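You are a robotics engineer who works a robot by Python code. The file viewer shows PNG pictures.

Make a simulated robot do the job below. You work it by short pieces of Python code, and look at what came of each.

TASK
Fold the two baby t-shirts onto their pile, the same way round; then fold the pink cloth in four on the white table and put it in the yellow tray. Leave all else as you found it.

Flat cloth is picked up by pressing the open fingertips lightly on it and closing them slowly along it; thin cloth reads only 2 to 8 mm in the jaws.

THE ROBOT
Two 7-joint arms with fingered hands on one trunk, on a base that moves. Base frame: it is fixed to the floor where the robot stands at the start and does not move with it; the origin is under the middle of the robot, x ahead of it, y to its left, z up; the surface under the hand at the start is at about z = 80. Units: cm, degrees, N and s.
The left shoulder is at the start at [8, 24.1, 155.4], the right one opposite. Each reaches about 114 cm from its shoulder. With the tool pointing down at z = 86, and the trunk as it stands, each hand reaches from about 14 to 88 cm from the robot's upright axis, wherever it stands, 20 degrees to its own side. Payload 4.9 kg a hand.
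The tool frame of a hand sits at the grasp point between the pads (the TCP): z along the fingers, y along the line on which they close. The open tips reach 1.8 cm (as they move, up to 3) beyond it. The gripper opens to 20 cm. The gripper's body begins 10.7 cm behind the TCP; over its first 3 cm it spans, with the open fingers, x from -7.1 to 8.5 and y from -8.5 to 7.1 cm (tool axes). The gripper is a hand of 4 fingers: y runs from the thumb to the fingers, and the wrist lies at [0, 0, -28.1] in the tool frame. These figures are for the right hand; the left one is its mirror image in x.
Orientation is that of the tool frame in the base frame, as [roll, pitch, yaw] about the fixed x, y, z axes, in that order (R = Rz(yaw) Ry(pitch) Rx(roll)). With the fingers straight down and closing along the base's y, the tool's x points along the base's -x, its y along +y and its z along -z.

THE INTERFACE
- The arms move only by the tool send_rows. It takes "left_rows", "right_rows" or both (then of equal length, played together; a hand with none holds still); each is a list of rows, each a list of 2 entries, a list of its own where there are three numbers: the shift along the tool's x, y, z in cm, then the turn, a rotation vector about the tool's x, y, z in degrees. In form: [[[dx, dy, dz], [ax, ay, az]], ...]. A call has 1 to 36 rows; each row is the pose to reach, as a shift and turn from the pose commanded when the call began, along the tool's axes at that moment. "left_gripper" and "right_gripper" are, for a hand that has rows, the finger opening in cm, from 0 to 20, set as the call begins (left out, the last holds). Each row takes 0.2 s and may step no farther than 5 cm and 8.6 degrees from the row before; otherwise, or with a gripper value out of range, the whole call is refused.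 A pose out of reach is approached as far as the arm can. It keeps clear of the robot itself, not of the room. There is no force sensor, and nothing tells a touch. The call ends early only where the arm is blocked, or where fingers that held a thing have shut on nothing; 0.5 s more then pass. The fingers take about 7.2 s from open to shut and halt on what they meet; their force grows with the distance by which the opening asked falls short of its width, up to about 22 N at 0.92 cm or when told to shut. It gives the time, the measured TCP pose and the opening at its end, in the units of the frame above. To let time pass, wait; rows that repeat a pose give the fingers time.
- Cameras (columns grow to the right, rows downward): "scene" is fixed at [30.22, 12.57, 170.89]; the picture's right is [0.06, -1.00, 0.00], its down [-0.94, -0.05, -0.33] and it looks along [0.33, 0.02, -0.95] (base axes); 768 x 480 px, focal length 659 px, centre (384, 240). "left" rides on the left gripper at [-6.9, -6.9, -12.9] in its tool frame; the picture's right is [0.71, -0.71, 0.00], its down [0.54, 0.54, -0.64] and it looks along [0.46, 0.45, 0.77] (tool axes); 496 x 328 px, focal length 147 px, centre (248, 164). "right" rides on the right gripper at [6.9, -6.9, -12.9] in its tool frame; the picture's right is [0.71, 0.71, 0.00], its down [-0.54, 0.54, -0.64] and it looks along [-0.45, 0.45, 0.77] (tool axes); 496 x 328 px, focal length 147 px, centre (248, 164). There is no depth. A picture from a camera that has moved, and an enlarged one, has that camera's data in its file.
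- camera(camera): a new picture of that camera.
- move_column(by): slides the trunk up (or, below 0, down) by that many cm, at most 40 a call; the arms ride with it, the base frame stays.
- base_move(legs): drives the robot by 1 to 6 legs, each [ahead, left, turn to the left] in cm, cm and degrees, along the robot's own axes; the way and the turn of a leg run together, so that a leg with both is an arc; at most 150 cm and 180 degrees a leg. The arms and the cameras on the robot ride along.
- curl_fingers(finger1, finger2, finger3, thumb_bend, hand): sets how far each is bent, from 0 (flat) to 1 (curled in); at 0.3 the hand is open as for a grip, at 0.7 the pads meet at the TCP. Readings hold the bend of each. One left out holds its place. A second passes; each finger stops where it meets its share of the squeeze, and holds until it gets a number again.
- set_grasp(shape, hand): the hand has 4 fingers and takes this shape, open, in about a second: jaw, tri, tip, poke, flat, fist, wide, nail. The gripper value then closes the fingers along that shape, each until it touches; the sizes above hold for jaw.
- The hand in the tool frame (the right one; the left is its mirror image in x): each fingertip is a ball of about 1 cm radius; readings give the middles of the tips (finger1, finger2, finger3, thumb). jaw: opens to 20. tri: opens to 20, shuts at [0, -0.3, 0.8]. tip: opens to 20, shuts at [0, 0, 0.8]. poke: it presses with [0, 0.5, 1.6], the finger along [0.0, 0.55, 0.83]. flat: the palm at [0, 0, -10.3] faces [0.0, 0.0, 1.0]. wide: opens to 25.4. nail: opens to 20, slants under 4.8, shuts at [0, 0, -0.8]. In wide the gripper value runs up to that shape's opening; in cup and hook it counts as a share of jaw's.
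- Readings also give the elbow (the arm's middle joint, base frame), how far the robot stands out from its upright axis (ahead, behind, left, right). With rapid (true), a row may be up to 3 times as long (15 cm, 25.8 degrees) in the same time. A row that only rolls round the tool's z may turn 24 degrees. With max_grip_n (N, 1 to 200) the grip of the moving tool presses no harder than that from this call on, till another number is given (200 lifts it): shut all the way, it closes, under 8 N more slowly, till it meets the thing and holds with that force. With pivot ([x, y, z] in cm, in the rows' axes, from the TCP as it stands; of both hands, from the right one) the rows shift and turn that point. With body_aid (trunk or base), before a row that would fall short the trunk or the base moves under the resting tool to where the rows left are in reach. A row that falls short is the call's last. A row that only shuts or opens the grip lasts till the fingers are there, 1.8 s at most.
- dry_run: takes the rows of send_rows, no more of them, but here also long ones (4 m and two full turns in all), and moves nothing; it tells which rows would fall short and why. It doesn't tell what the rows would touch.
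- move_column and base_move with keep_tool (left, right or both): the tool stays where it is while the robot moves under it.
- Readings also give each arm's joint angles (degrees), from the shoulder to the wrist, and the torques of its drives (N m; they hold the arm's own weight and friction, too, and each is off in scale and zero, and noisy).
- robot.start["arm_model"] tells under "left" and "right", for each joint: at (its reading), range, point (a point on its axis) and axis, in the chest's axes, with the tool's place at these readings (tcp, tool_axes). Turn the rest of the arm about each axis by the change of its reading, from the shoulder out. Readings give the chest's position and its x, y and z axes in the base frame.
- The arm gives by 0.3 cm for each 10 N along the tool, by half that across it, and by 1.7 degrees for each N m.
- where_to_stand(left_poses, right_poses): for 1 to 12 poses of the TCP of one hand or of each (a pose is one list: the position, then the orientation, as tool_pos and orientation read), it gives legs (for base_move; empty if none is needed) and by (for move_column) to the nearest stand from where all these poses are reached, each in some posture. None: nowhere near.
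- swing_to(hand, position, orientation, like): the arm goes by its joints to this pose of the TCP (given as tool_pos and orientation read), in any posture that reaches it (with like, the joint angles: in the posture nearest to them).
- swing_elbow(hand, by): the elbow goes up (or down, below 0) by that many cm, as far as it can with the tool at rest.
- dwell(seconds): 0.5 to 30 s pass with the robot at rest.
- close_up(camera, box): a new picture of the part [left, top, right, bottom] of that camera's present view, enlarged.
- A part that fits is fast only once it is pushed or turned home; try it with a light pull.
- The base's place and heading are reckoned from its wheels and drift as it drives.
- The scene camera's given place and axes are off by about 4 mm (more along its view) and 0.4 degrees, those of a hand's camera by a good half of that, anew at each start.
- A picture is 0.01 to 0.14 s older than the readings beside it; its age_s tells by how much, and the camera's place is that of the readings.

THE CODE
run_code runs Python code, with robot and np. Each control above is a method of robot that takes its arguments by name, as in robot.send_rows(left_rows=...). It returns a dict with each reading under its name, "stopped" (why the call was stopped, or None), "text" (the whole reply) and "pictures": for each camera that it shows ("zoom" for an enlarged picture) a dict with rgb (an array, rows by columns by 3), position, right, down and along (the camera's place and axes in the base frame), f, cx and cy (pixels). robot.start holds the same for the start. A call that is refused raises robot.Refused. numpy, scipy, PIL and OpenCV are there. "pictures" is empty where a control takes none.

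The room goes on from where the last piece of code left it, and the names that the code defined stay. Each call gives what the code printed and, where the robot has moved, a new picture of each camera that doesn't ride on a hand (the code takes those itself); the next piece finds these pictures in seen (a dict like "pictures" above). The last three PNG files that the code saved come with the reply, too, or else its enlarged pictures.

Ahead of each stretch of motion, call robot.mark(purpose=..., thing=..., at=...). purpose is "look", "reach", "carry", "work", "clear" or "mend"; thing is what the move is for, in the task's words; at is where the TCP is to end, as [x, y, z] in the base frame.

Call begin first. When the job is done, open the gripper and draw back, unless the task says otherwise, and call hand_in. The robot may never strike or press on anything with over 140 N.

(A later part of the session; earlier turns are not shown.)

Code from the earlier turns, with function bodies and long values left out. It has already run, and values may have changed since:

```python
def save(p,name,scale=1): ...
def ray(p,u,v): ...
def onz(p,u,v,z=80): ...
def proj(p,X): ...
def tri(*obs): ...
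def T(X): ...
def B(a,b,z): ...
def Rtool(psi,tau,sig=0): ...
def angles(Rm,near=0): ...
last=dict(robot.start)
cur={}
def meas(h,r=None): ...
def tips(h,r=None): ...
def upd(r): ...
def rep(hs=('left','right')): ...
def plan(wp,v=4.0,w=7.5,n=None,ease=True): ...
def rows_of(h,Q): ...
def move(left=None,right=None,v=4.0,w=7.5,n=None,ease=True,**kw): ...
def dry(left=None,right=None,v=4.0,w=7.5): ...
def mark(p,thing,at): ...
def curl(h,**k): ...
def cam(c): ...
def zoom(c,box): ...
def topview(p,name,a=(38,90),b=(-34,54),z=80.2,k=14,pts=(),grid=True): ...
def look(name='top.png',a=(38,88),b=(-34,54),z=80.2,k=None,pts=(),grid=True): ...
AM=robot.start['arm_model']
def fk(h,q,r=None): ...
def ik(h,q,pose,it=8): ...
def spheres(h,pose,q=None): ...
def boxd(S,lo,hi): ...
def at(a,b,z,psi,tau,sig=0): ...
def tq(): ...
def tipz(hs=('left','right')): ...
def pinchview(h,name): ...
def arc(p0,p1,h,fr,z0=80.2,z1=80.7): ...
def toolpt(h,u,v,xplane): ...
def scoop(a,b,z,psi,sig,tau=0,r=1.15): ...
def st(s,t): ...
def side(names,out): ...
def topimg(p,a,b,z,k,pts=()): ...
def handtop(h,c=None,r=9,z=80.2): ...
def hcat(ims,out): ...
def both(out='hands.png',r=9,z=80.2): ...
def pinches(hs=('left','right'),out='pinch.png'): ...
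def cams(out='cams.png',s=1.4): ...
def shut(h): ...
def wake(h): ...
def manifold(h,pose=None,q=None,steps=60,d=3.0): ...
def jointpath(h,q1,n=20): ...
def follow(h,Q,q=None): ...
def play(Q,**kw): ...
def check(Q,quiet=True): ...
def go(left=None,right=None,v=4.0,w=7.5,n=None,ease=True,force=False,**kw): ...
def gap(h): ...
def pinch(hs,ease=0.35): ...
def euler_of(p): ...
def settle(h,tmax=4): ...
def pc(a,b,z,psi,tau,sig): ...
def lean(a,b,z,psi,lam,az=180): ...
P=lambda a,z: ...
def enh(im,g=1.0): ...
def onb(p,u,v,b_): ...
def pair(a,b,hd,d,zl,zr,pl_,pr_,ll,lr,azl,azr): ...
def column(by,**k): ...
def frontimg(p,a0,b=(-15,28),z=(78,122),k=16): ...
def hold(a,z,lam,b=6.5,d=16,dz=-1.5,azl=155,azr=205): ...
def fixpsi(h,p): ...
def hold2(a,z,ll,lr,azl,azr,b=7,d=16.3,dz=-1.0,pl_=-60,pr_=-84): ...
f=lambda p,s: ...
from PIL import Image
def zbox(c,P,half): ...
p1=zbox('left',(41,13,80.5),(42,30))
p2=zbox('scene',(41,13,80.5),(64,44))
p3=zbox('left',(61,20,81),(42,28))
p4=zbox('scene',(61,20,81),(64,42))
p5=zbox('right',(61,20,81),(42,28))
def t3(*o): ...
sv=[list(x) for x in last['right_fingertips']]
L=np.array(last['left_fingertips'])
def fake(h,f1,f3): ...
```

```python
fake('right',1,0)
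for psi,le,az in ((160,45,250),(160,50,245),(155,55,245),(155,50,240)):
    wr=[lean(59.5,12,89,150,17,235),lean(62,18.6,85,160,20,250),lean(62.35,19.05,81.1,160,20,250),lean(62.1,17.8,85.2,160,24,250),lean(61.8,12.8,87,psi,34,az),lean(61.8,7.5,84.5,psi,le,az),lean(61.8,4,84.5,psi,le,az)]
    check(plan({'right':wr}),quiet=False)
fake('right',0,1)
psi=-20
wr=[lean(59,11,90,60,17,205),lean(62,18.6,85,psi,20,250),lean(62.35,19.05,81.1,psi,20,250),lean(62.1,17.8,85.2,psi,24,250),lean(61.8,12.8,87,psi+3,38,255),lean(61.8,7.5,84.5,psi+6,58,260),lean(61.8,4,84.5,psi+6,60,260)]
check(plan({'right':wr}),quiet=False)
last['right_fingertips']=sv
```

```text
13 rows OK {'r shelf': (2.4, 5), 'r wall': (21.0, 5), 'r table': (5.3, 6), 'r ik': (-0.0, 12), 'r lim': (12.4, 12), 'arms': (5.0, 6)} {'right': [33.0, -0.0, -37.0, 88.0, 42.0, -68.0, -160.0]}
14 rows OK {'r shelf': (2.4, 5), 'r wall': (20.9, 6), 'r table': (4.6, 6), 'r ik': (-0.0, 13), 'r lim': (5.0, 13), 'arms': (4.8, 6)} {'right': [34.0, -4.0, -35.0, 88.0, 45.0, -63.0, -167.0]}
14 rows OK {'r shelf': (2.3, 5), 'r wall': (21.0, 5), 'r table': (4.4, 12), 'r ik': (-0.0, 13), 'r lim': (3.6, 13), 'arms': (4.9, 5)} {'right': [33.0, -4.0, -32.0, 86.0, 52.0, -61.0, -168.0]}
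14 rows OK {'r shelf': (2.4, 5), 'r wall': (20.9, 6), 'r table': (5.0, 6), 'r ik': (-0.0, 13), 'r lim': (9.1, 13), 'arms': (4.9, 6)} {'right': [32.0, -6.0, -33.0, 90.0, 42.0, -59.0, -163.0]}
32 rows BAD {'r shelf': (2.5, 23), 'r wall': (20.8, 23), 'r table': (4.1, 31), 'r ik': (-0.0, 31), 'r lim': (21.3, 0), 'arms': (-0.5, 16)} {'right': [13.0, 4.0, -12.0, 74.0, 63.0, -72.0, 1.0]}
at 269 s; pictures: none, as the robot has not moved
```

```python
mark('reach','orange baby t-shirt, left sleeve',[62.35,19.05,81.1])
curl('right',finger1=1,finger3=0,finger2=0.6,thumb_bend=0.6)
go(right=[lean(59.5,12,89,150,17,235),lean(62.2,18.7,85.5,160,20,250),lean(62.35,19.05,83,160,20,250)],v=2.5)
rep(); print(tips('right').round(1))
im=handtop('right',z=80.6); p=look('t.png',a=(50,74),b=(6,30),pts=tips('right')[[1,3]])
hcat([im,np.array(Image.open('t.png').convert('RGB'))],'o.png')
```

```text
11 rows OK {'r shelf': (2.1, 9)} 
left pose [ 51.98  28.3   93.56 -53.66   7.13 -24.23] err [ 0.09 -0.02 -0.17] w 12.68 bend [0.07, 0.57, 1.0, 0.65]
   wrist [ 48.    39.58 118.99] elbow [  9.21  26.06 110.8 ] q [7.3, -0.3, 6.0, 107.7, 26.2, -105.4, -66.9]
right pose [ 62.16  18.77  83.61 160.    19.9   -0.28] err [-0.09 -0.02 -0.14] w 6.35 bend [1.0, 0.6, 0.06, 0.6]
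   wrist [ 59.01   9.74 110.03] elbow [ 29.85 -19.78 115.2 ] q [5.1, 22.3, -49.2, 73.5, 25.0, -70.3, -114.3]
t 273.1 stopped None
[[62.3 19.2 89.9]
 [58.9 20.2 82.9]
 [66.6 30.8 89.3]
 [65.5 17.9 82.8]]
at 273 s; pictures: scene, t.png, o.png
```

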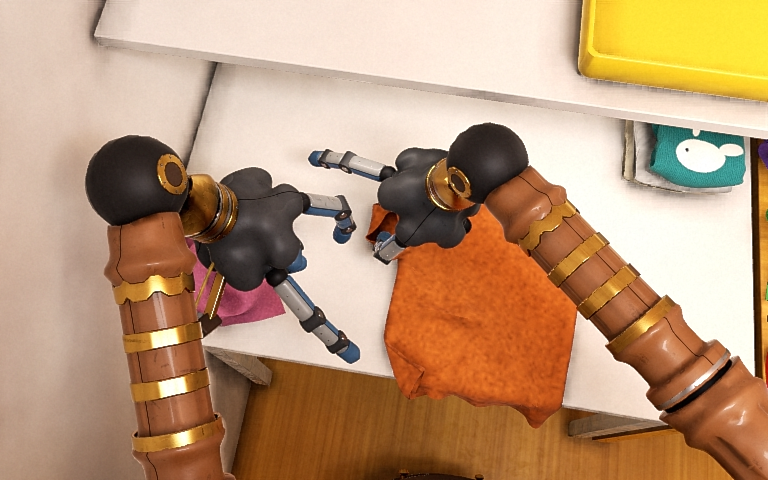

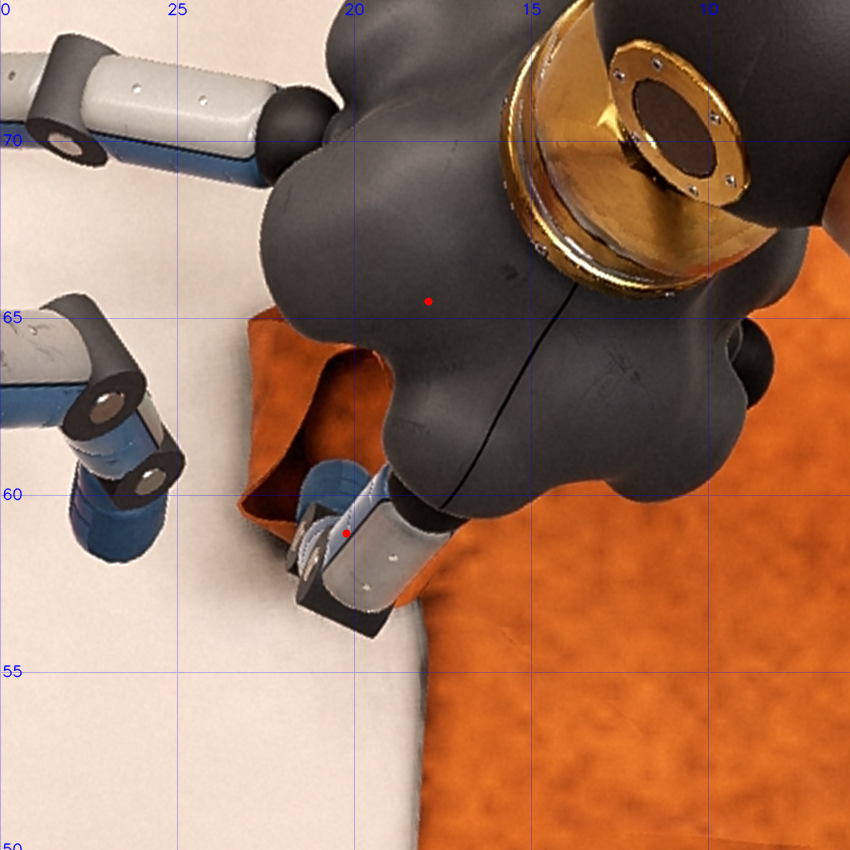

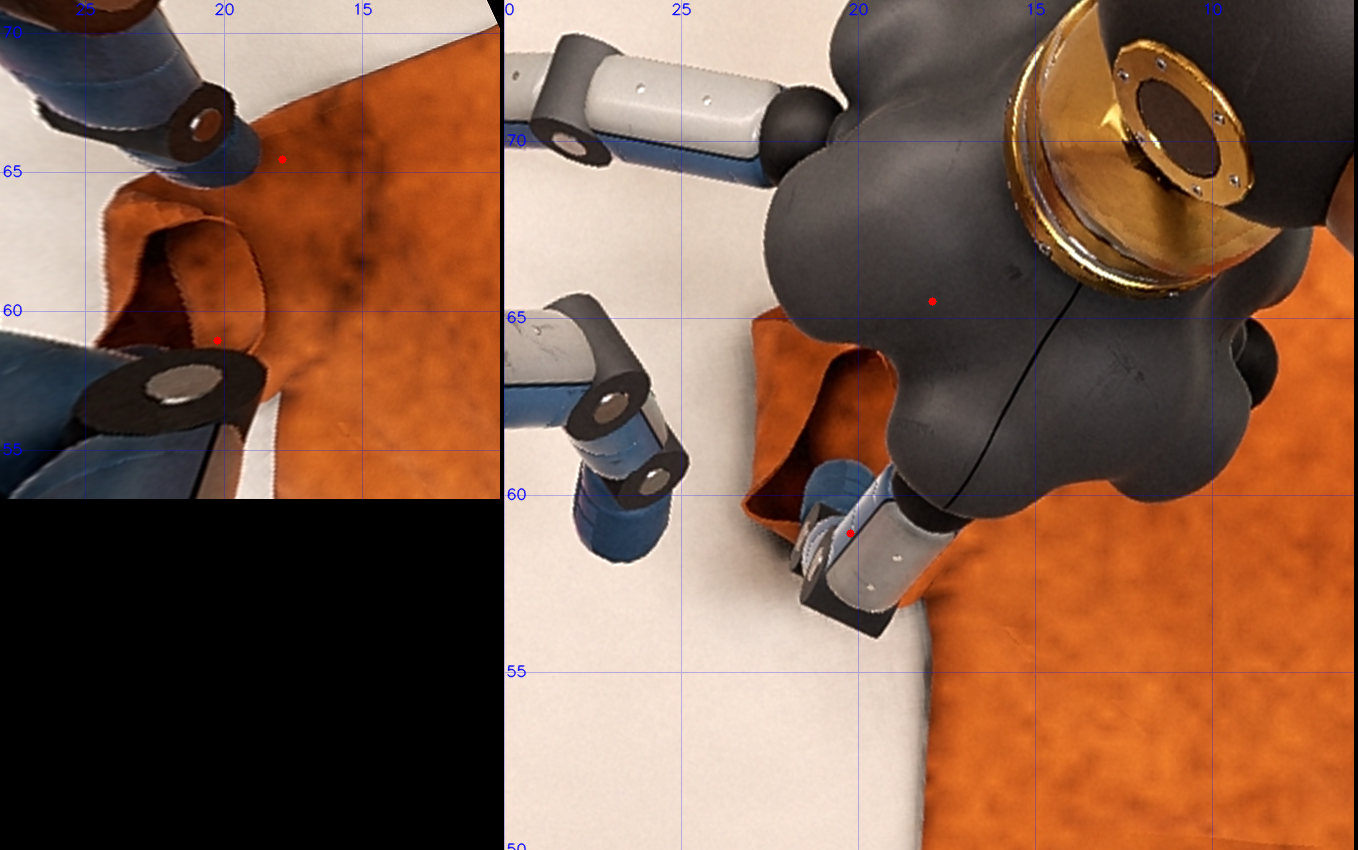

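```python
go(right=[lean(62.5,19.05,81.3,160,20,250)],v=1.2); tipz(['right'])
mark('work','orange baby t-shirt, left sleeve',[62.5,19.05,81.6])
pinch(['right'])
im=handtop('right',z=80.6); p=look('t.png',a=(34,76),b=(-12,30),pts=tips('right')[[1,3]])
hcat([im,np.array(Image.open('t.png').convert('RGB'))],'o.png')
```

```text
2 rows OK {'r shelf': (2.3, 0)} 
   right tip bottoms [80.4  80.29] dz 0.02 dang [ 0.   0.  -0.4] gap 4.81 [1.0, 0.6, 0.06, 0.6]
right gap 0.22 [1.0, 0.67, 0.06, 0.73] [[-0.1, 1.71, 0.86], [0.01, -0.49, 0.55]]
   right tip bottoms [80.46 80.62] dz -0.15 dang [ 0.  -0.1 -0.4] gap 0.11 [1.0, 0.68, 0.06, 0.7]
at 276 s; pictures: scene, t.png, o.png
```

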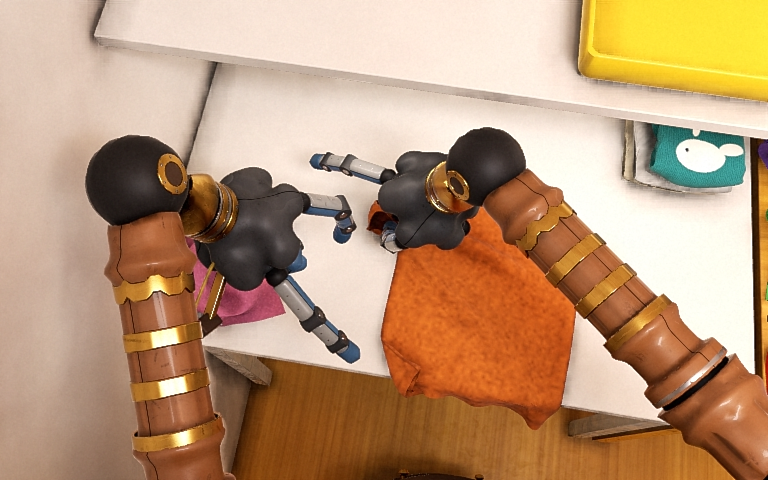

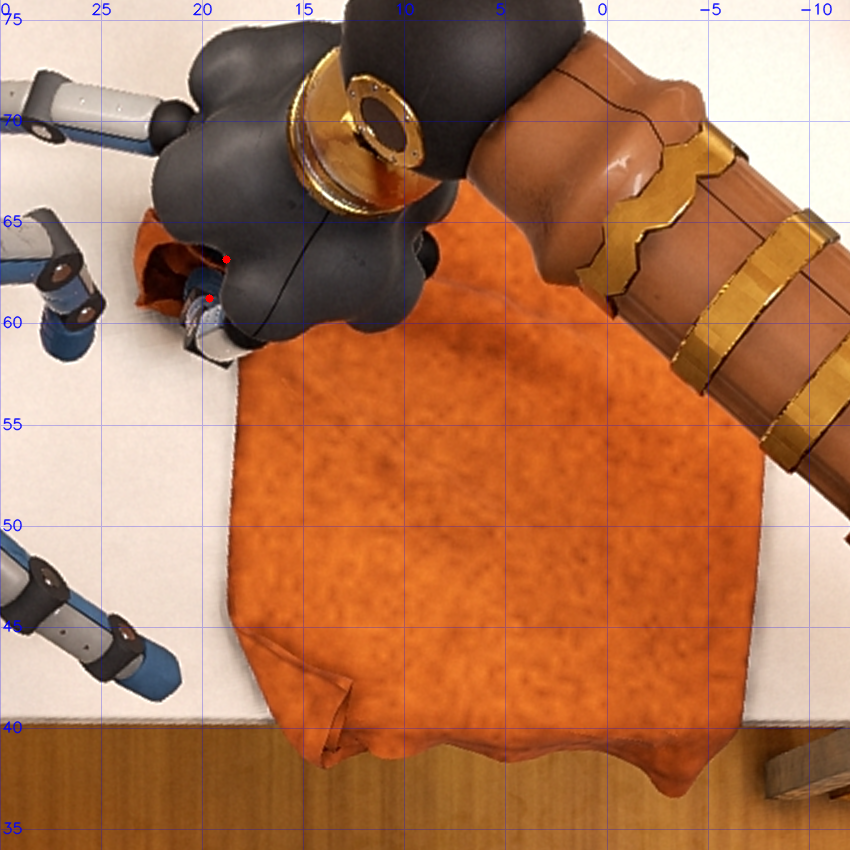

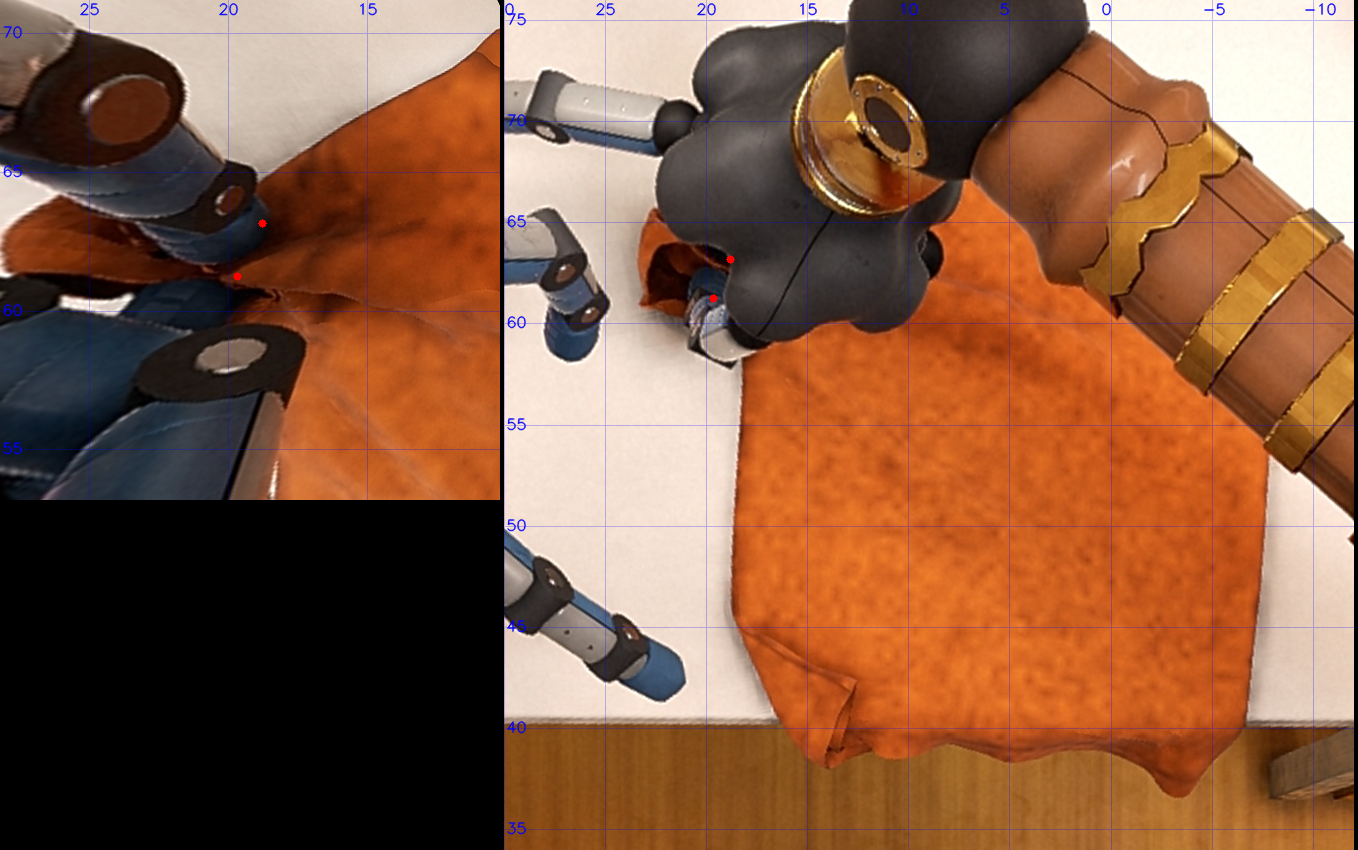

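```python
mark('work','orange baby t-shirt, fold left side in',[61.3,9,85.5])
go(right=[lean(62.1,17.8,85.2,160,24,250),lean(61.6,13.5,87.3,160,34,245),lean(61.3,9,85.8,160,46,245)],v=2.0)
print(gap('right'))
p=look('t.png',a=(34,76),b=(-14,28),pts=tips('right')[[1,3]])
pl=zbox('left',(55,12,82),(110,72)); pr=cam('right')
hcat([np.array(Image.open('t.png').convert('RGB')),np.vstack([pl['rgb'],pr['rgb']])],'o.png')
```

```text
9 rows OK {'r shelf': (2.3, 0)} 
0.11340956749986697
at 278 s; pictures: scene, t.png, o.png
```

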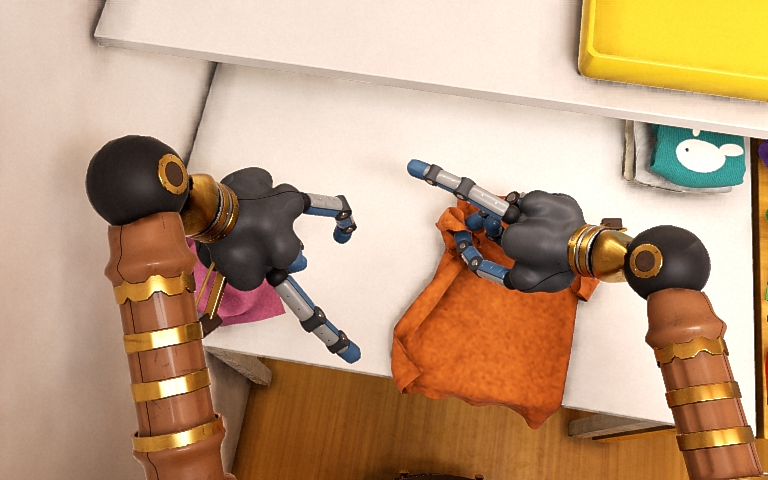

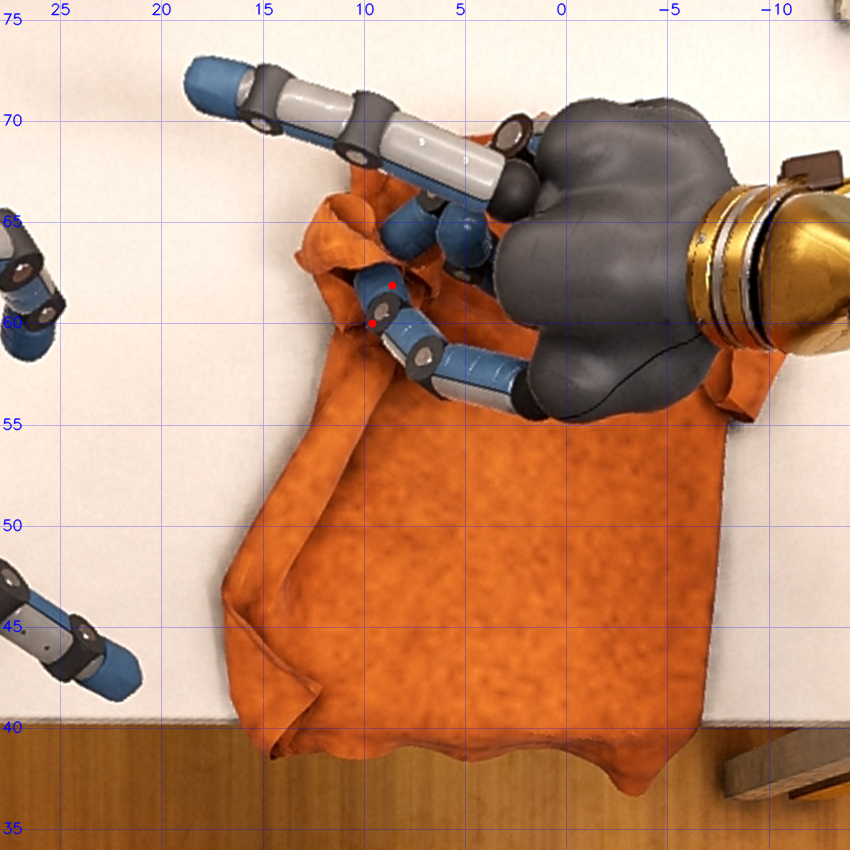

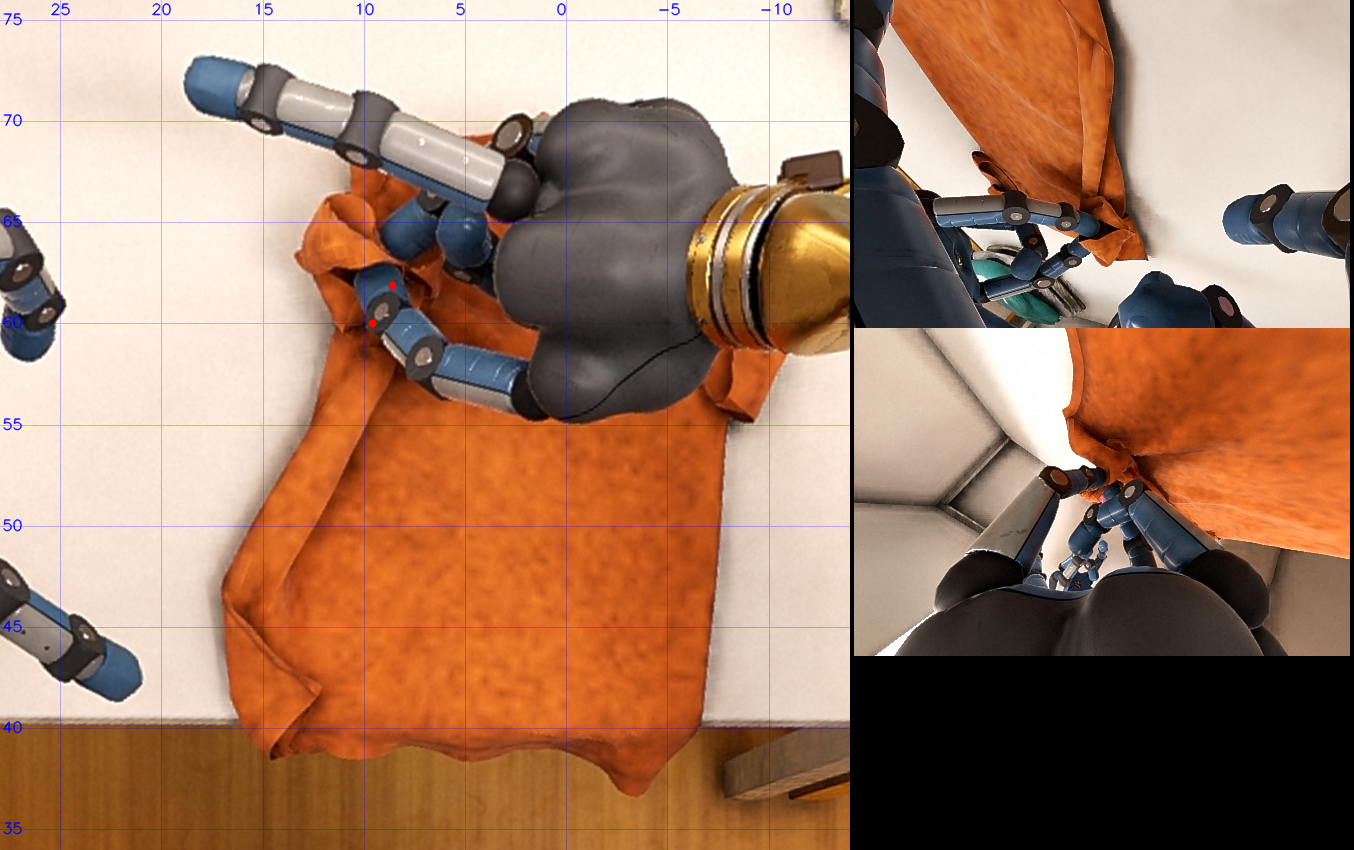

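```python
p1=zbox('left',(50,14,82),(84,84)); p2=zbox('scene',(52,14,82),(90,100)); p3=zbox('right',(56,11,82),(84,60))
print(p1['rgb'].shape,p2['rgb'].shape,p3['rgb'].shape)
up=lambda im,k:np.array(Image.fromarray(im).resize((int(im.shape[1]*k),int(im.shape[0]*k)),Image.LANCZOS))
hcat([up(enh(p1['rgb']),2),up(enh(p2['rgb']),2)],'o.png'); hcat([up(enh(p3['rgb']),2)],'o2.png')
```

```text
(328, 496, 3) (480, 768, 3) (328, 496, 3)
at 278 s; pictures: o2.png
```

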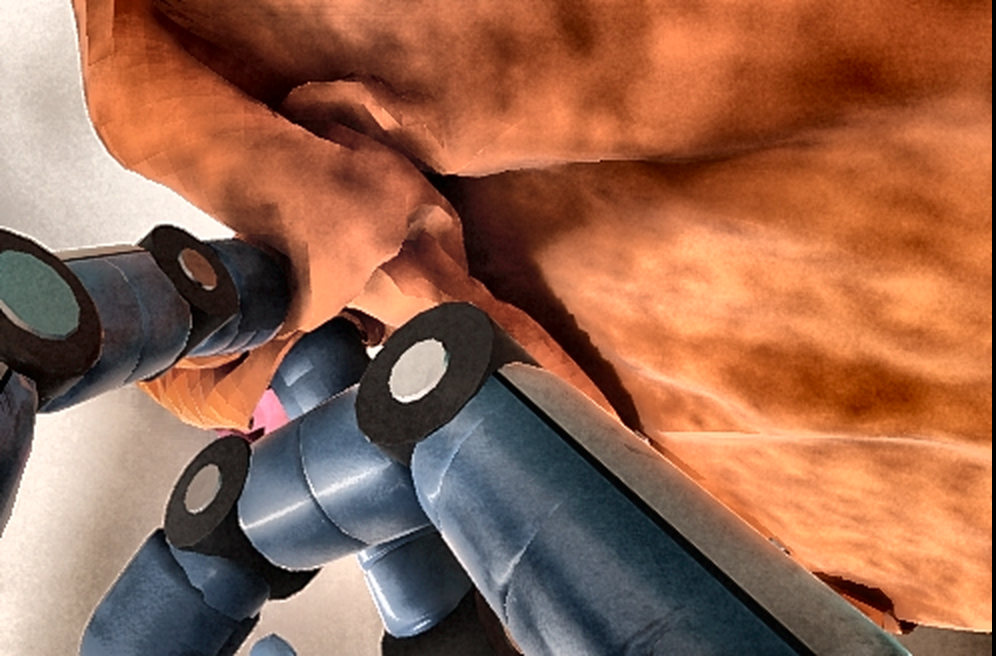

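View o.png

```text
The path o.png is not an absolute path, it should start with `/`. Maybe you meant /o.png?
```

```python
import os; print(os.getcwd())
hcat([up(enh(p1['rgb']),2)],'a1.png'); hcat([up(enh(p2['rgb']),2)],'a2.png')
```

```text
/workdir/runs/start0
at 278 s; pictures: a1.png, a2.png
```

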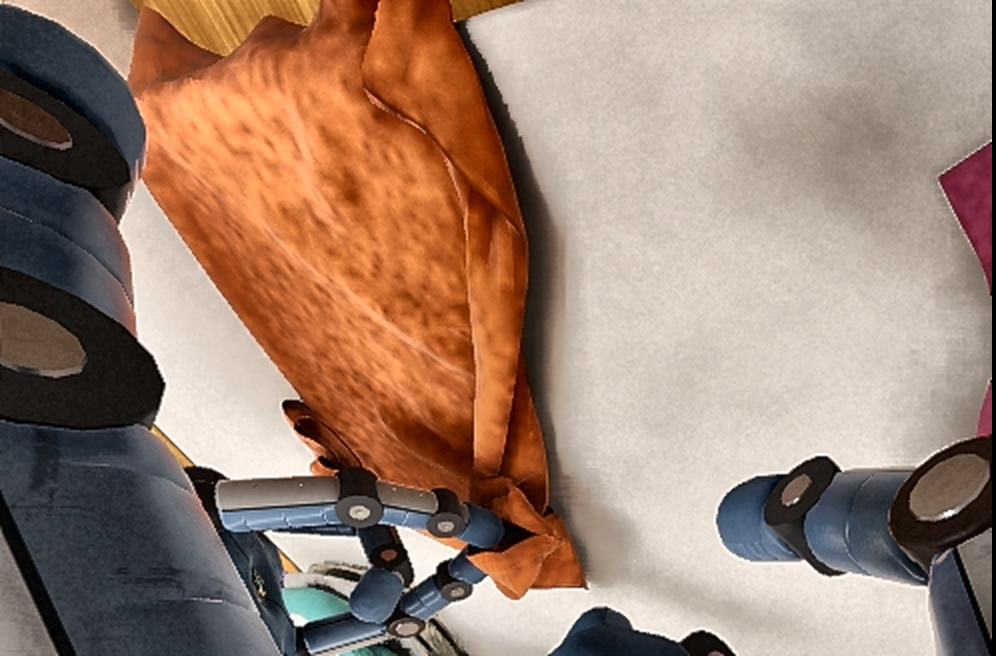

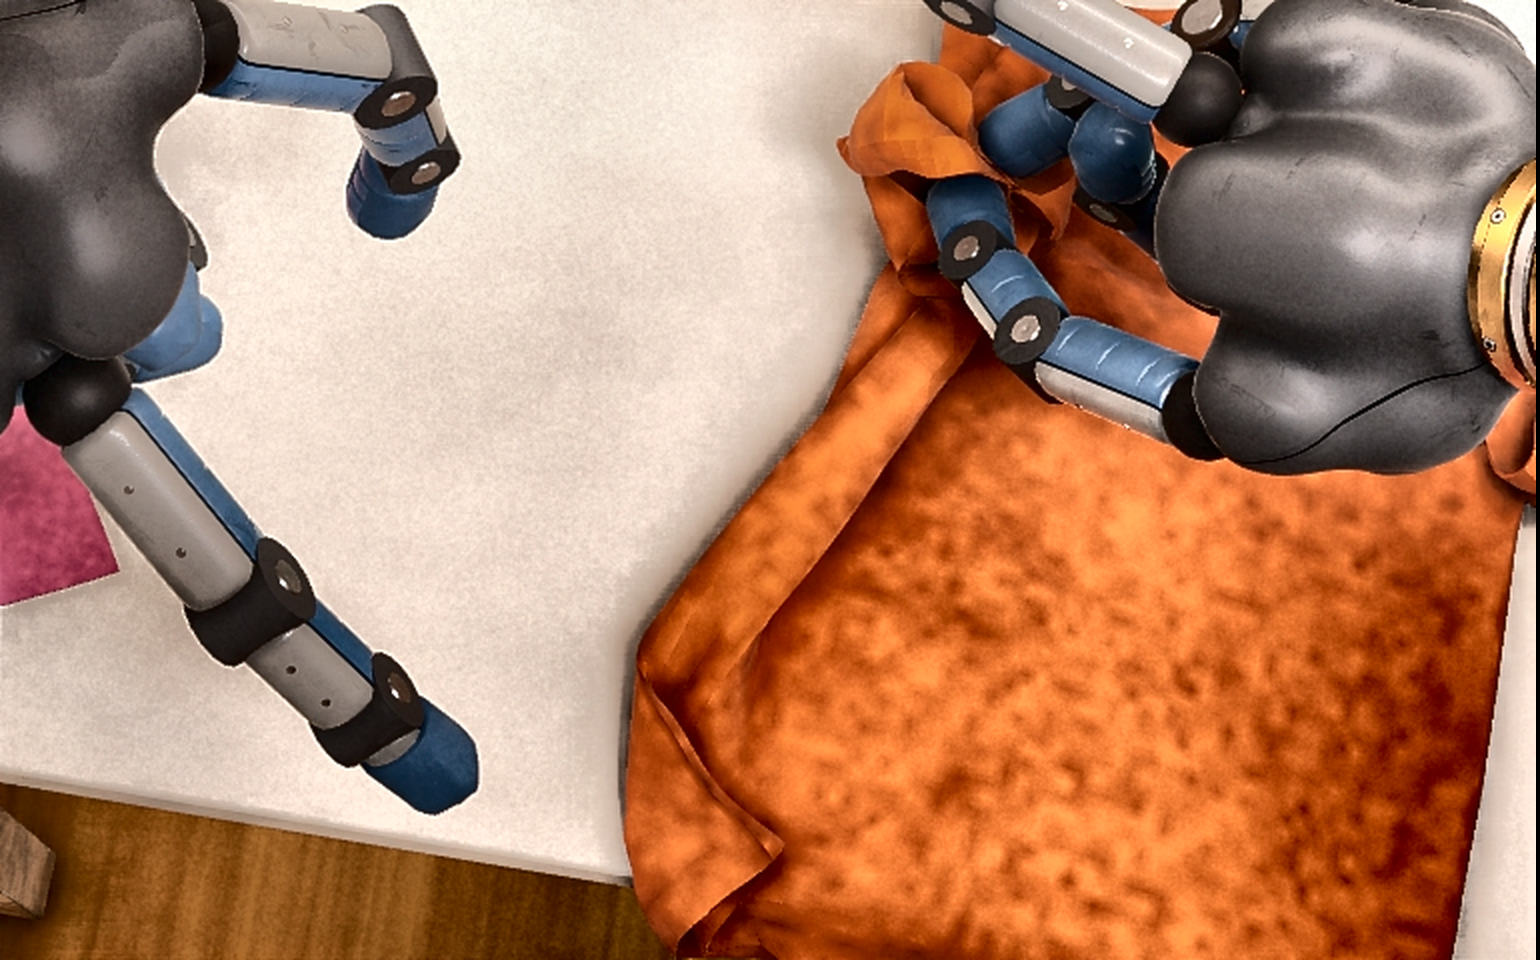

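```python
def curve3(pa,A,pb,Bc):
    "for each pixel of A in picture pa, best match on polyline Bc in pb"
    Bc=np.array(Bc,float); t=np.linspace(0,len(Bc)-1,200); Bs=np.c_[np.interp(t,range(len(Bc)),Bc[:,0]),np.interp(t,range(len(Bc)),Bc[:,1])]
    for u,v in A:
        best=min(((np.abs(np.r_[e[0],e[1]]).sum(),X) for X,e in (tri((pa,u,v),(pb,*q)) for q in Bs)),key=lambda x:x[0])
        print((u,v),T(best[1]).round(1),round(best[0],1))
h=lambda L:[(u/2,v/2) for u,v in L]
print('kink',t3((p1,525/2,235/2),(p2,640/2,660/2)),'corner',t3((p1,366/2,92/2),(p2,781/2,850/2)))
print('outer edge'); curve3(p2,h([(660,618),(700,562),(760,490),(820,415),(870,360),(920,305)]),p1,h([(525,235),(527,280),(522,340),(515,400),(503,470)]))
print('inner ridge'); curve3(p2,h([(750,650),(800,580),(860,495),(920,410),(970,345)]),p1,h([(455,170),(468,220),(468,280),(472,350),(475,420),(472,480)]))
print('dog seam'); curve3(p2,h([(660,700),(700,765),(740,810)]),p1,h([(525,235),(490,200),(450,160),(420,128),(366,92)]))
```

```text
kink (array([46.5, 17. , 81.3]), [[-0.3, -0.9], [0.0, -1.0]]) corner (array([41.6, 12.3, 81.4]), [[1.0, 3.2], [-0.9, 3.2]])
outer edge
(330.0, 309.0) [47.7 16.6 81.5] 0.0
(350.0, 281.0) [49.5 15.7 81.7] 0.3
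(380.0, 245.0) [51.8 14.3 81.9] 0.4
(410.0, 207.5) [54.2 12.9 82.4] 0.1
(435.0, 180.0) [56.  11.7 82.6] 0.1
(460.0, 152.5) [57.8 10.4 82.6] 2.5
inner ridge
(375.0, 325.0) [47.1 13.9 81.8] 0.1
(400.0, 290.0) [49.3 12.8 82. ] 0.1
(430.0, 247.5) [52.  11.4 82.2] 0.4
(460.0, 205.0) [54.7 10.1 82.5] 0.4
(485.0, 172.5) [56.8  8.9 82.9] 0.3
dog seam
(330.0, 350.0) [45.4 16.2 81.5] 0.1
(350.0, 382.5) [43.7 14.8 81.4] 0.1
(370.0, 405.0) [42.8 13.5 80.8] 0.1
at 278 s; pictures: none, as the robot has not moved
```

```python
W=[lean(52.5,24,88,-78,32,100),scoop(53.8,17.5,81.7,-97,-38)]
Q=plan({'left':W},v=2.5); check(Q,quiet=False)
sv=cur['left'].copy()
W2=W+[scoop(53.5,12,81.4,-97,-38),scoop(50,13.5,83.2,-95,-50),lean(49,11,86,-92,25,110),lean(48.5,8,83,-90,15,150)]
check(plan({'left':W2},v=2.5),quiet=False)
```

```text
9 rows OK {'l shelf': (6.9, 8), 'l wall': (8.6, 1), 'l table': (2.2, 8), 'l ik': (-0.0, 8), 'l lim': (10.4, 0), 'arms': (5.1, 8)} {'left': [3.0, 8.0, 2.0, 79.0, 36.0, -98.0, -106.0]}
20 rows OK {'l shelf': (6.9, 7), 'l wall': (8.6, 1), 'l table': (1.9, 10), 'l ik': (-0.0, 19), 'l lim': (10.3, 0), 'arms': (1.7, 10)} {'left': [-11.0, -9.0, -13.0, 105.0, 1.0, -81.0, -73.0]}
at 278 s; pictures: none, as the robot has not moved
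```

```python
mark('reach','orange baby t-shirt, left side edge',[53.5,12,81.4])
curl('left',thumb_bend=0.69,finger2=0.52)
go(left=W,v=2.5); print(tips('left').round(1)); rep()
pl=zbox('left',(52,13,82),(75,50)); p2=zbox('scene',(52,14,82),(110,70))
hcat([up(enh(pl['rgb']),2),p2['rgb']],'b1.png')
```

```text
9 rows OK {'l table': (2.5, 8)} 
[[40.1 19.3 83.8]
 [53.1 12.3 85.6]
 [51.7 20.8 87.5]
 [53.8 17.3 81.9]]
left pose [ 53.81  17.03  82.87 -96.89   0.51 -37.9 ] err [ 0.07 -0.06 -0.17] w 12.58 bend [0.07, 0.52, 1.0, 0.7]
   wrist [ 56.13  34.13 105.04] elbow [ 15.5  26.5 111.8] q [3.2, 7.8, 1.7, 78.9, 35.9, -98.3, -106.2]
right pose [ 60.97   8.46  86.26 158.78  45.5    3.37] err [-0.09 -0.01 -0.1 ] w 5.41 bend [1.0, 0.68, 0.07, 0.7]
   wrist [ 52.63  -9.8  105.92] elbow [ 12.72 -21.32 110.7 ] q [28.7, -2.3, -38.9, 91.1, 36.6, -61.6, -154.4]
t 281.4 stopped None
at 281 s; pictures: scene, b1.png
```

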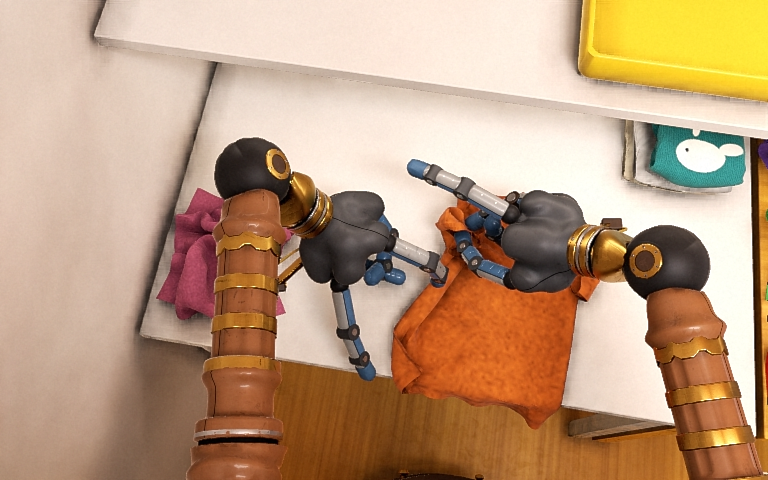

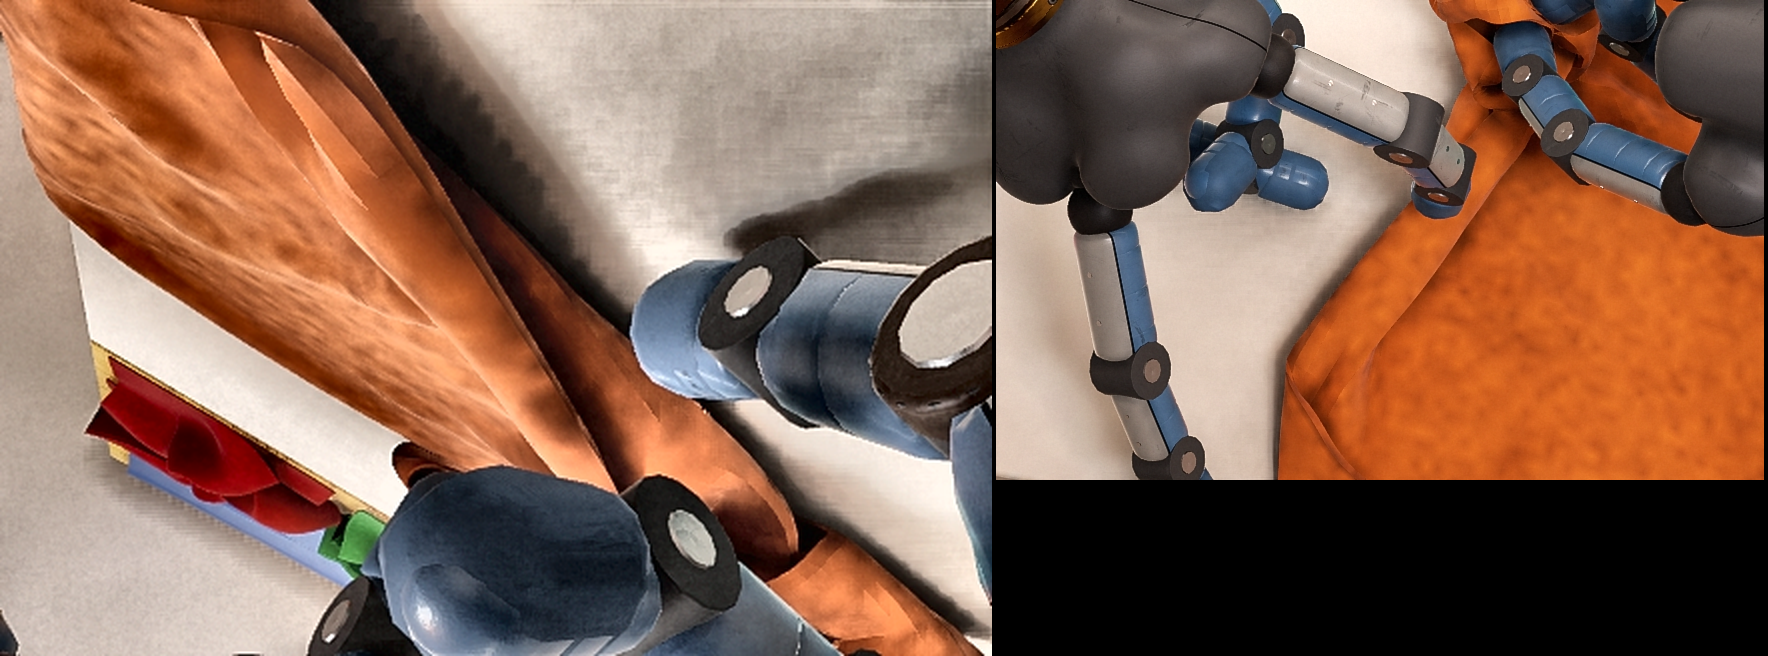

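```python
mark('work','orange baby t-shirt, raise the sleeve to free the side edge',[62,12,89])
go(right=[lean(62,12,89,160,46,245)],v=1.5)
pl=zbox('left',(52,13,82),(90,60)); p2=zbox('scene',(53,14,82),(150,110))
hcat([up(enh(pl['rgb']),2),up(p2['rgb'],1.3)],'b1.png')
```

```text
5 rows OK {'arms': (2.9, 4)}
at 283 s; pictures: scene, b1.png
```

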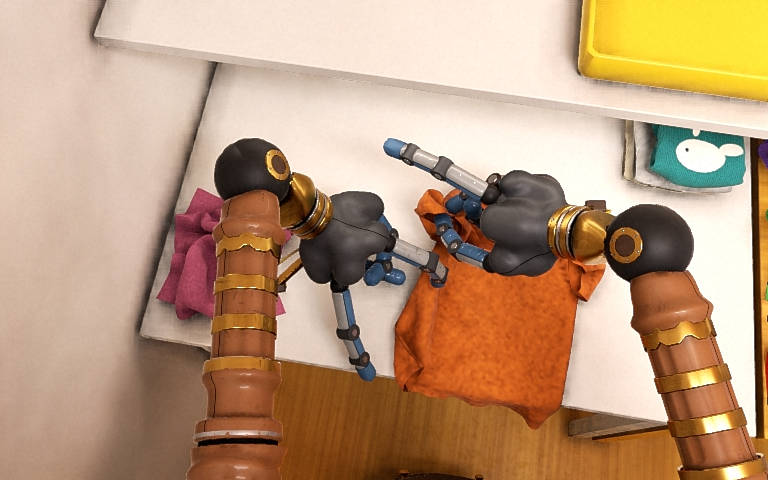

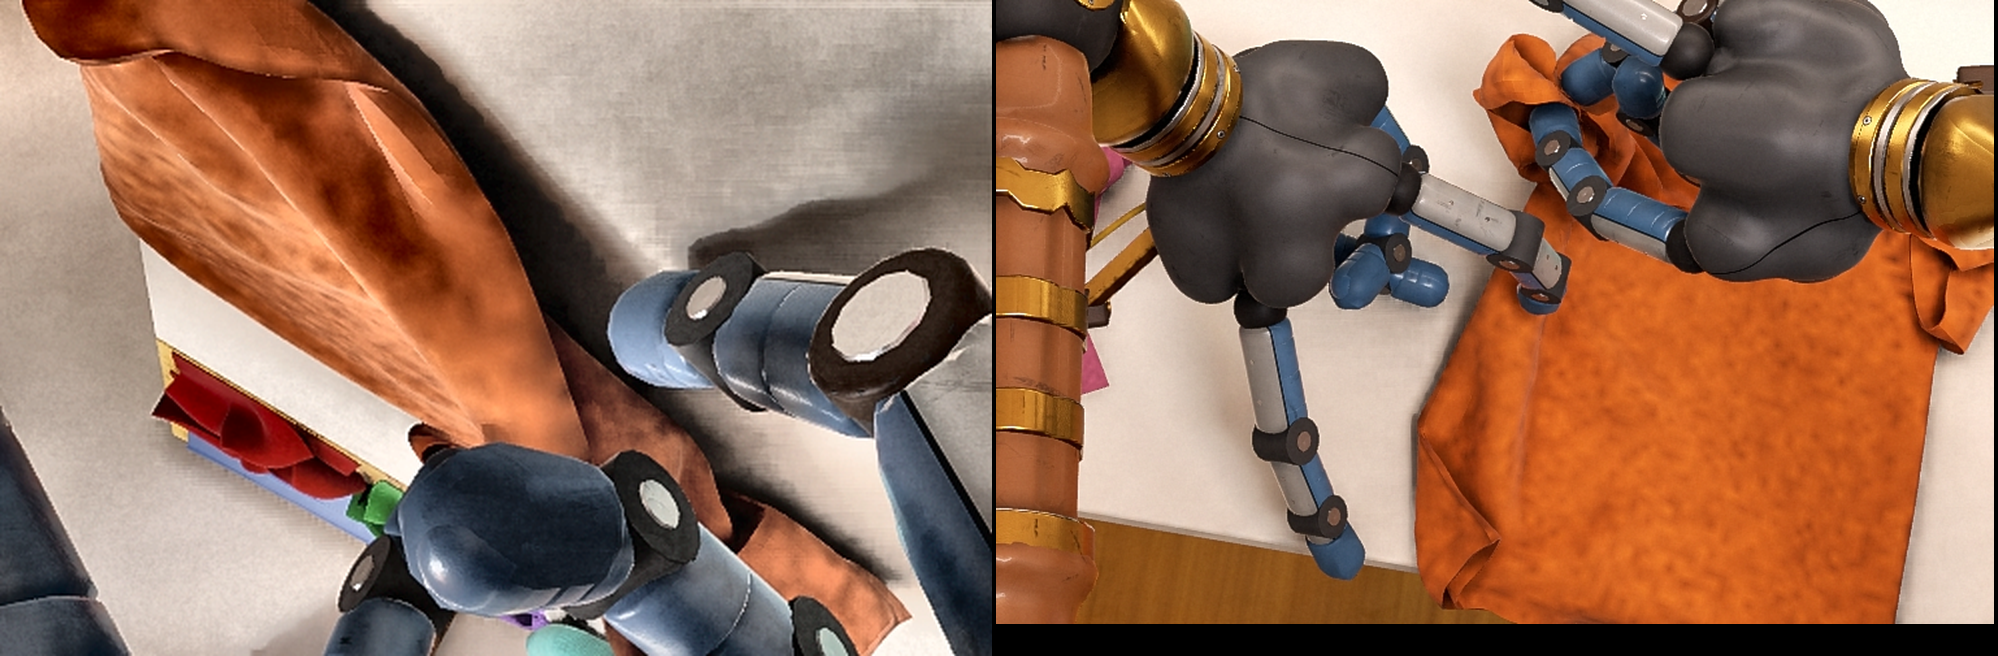

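```python
A=[((u-996)/1.3,v/1.3) for u,v in [(1420,418),(1432,385),(1450,355),(1470,320),(1490,278)]]
curve3(p2,A,pl,h([(385,75),(420,100),(455,145),(490,200),(525,265),(545,320),(565,385),(585,440),(600,480)]))
print(tips('left').round(1),tips('right').round(1))
```

```text
(326.15384615384613, 321.53846153846155) [47.6 17.  80.7] 0.3
(335.38461538461536, 296.15384615384613) [49.2 16.6 80.9] 0.1
(349.2307692307692, 273.0769230769231) [50.8 16.  81.3] 0.7
(364.6153846153846, 246.15384615384613) [52.5 15.3 82.1] 0.3
(380.0, 213.84615384615384) [54.4 14.6 83.3] 0.0
[[40.1 19.3 83.8]
 [53.1 12.3 85.7]
 [51.7 20.9 87.5]
 [53.8 17.4 81.9]] [[ 60.5   9.5  95.3]
 [ 60.7  12.7  88.9]
 [ 64.4  20.2 100.1]
 [ 62.6  11.7  89.1]]
at 283 s; pictures: none, as the robot has not moved
```

```python
mark('reach','orange baby t-shirt, left side edge',[50.5,13.8,83.5])
go(left=[scoop(54.8,16,81.5,-100,-44),scoop(54.6,13.2,81.7,-100,-47),scoop(52.8,13.3,82.4,-99,-50),scoop(50.5,13.9,83.0,-98,-52)],v=1.3)
print(tips('left').round(1))
pl=zbox('left',(50,13,83),(90,60)); p2=zbox('scene',(51,14,82),(130,95))
hcat([up(enh(pl['rgb']),2),up(p2['rgb'],1.3)],'b1.png')
```

```text
9 rows BAD {'l table': (1.6, 2), 'arms': (0.6, 3)} {'left': [4.0, 6.0, 4.0, 76.0, 48.0, -101.0, -110.0]}
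Traceback (most recent call last):
  File "code127", line 2, in <module>
    go(left=[scoop(54.8,16,81.5,-100,-44),scoop(54.6,13.2,81.7,-100,-47),scoop(52.8,13.3,82.4,-99,-50),scoop(50.5,13.9,83.0,-98,-52)],v=1.3)
    ~~^^^^^^^^^^^^^^^^^^^^^^^^^^^^^^^^^^^^^^^^^^^^^^^^^^^^^^^^^^^^^^^^^^^^^^^^^^^^^^^^^^^^^^^^^^^^^^^^^^^^^^^^^^^^^^^^^^^^^^^^^^^^^^^^^^^^^^
  File "code40", line 39, in go
    if not check(Q) and not force: raise RuntimeError('check failed')
                                   ^^^^^^^^^^^^^^^^^^^^^^^^^^^^^^^^^^
RuntimeError: check failed
at 283 s; pictures: none, as the robot has not moved
```

```python
go(left=[scoop(54.4,16,81.5,-101,-44),scoop(54.0,13.6,81.65,-101,-47),scoop(52.5,13.4,82.4,-99,-50),scoop(50.5,13.9,83.0,-98,-52)],v=1.3)
print(tips('left').round(1))
pl=zbox('left',(50,13,83),(90,60)); p2=zbox('scene',(51,14,82),(130,95))
hcat([up(enh(pl['rgb']),2),up(p2['rgb'],1.3)],'b1.png')
```

```text
8 rows OK {'l table': (1.6, 3), 'arms': (0.9, 3)} 
[[36.9 16.5 84.8]
 [49.9  9.9 88.1]
 [48.6 18.7 87.8]
 [50.5 13.9 83.2]]
at 285 s; pictures: scene, b1.png
```

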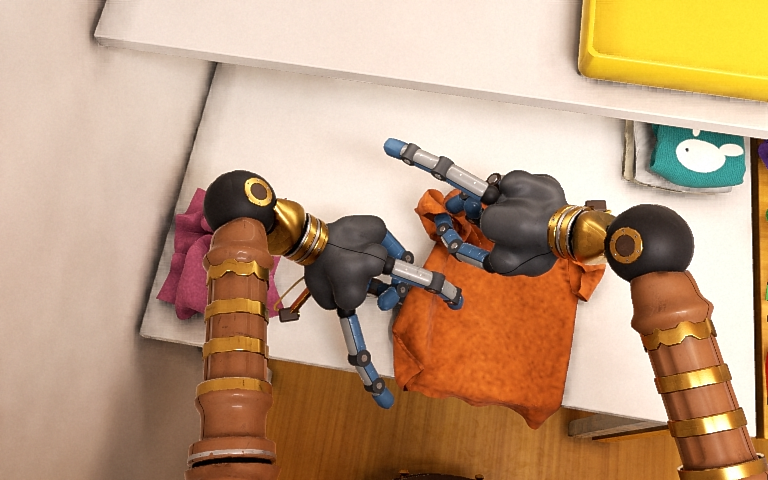

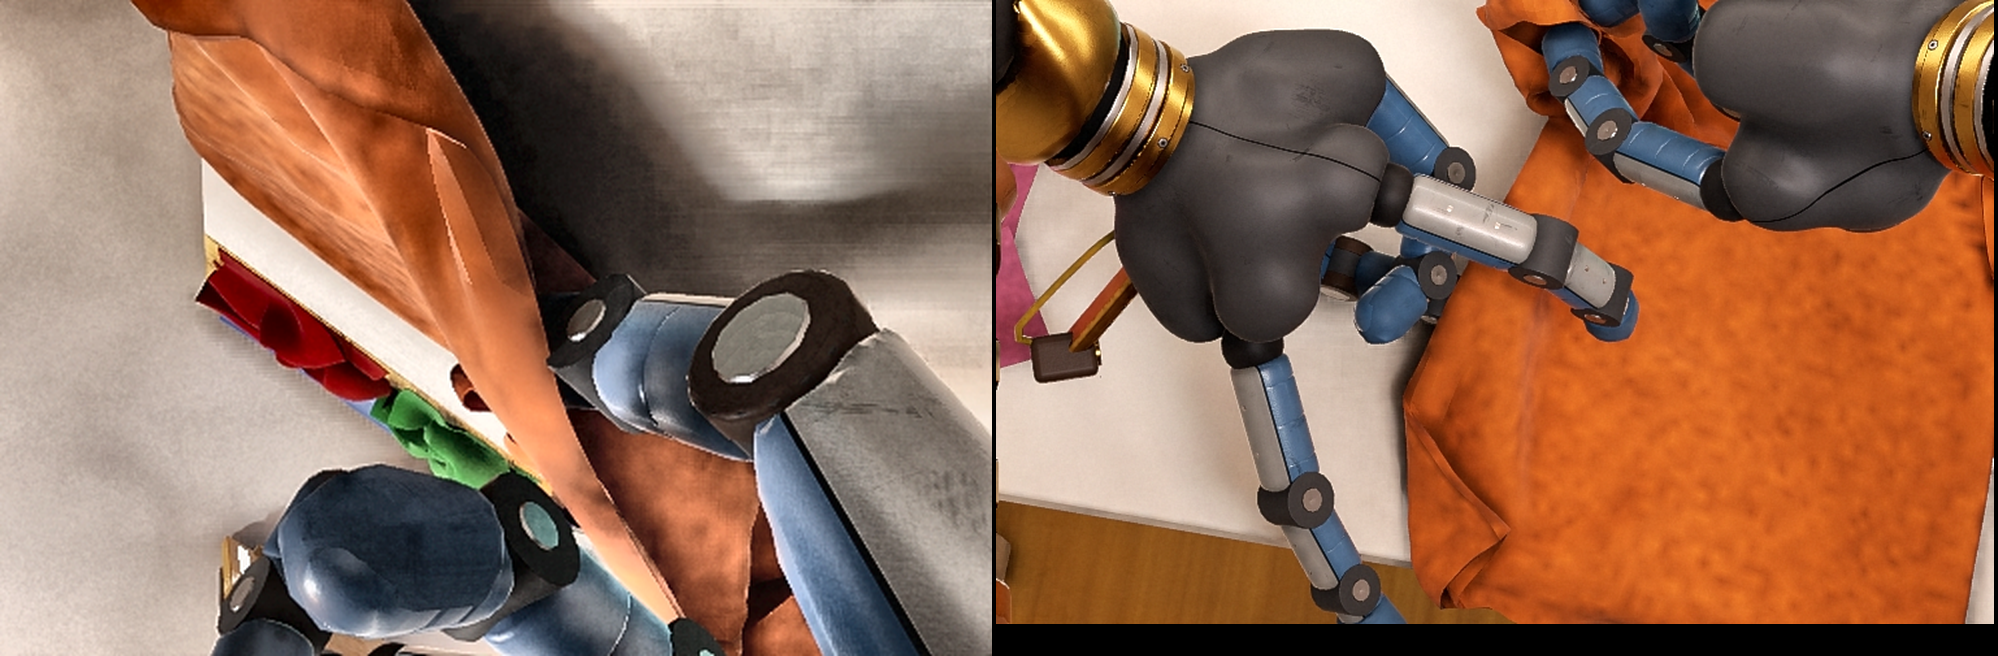

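```python
mark('reach','orange baby t-shirt, left side edge',[48,14.6,84.3])
go(left=[scoop(47.8,15.0,83.4,-95,-52)],v=1.3)
pl0=zbox('left',(47,14,83),(90,60))
mark('work','orange baby t-shirt, left side edge',[48,14.6,84.3])
curl('left',finger2=0.72,thumb_bend=0.72); settle('left')
pl=zbox('left',(47,14,83),(90,60)); p2=zbox('scene',(49,14,82),(130,95))
hcat([np.vstack([enh(pl0['rgb']),enh(pl['rgb'])]),up(p2['rgb'],1.3)],'b1.png')
```

```text
5 rows OK {'l table': (2.4, 0)} 
left gap -0.05 [0.07, 0.67, 1.0, 0.72] [[0.03, 1.52, 0.93], [0.04, -0.4, 0.57]]
at 289 s; pictures: scene, b1.png
```

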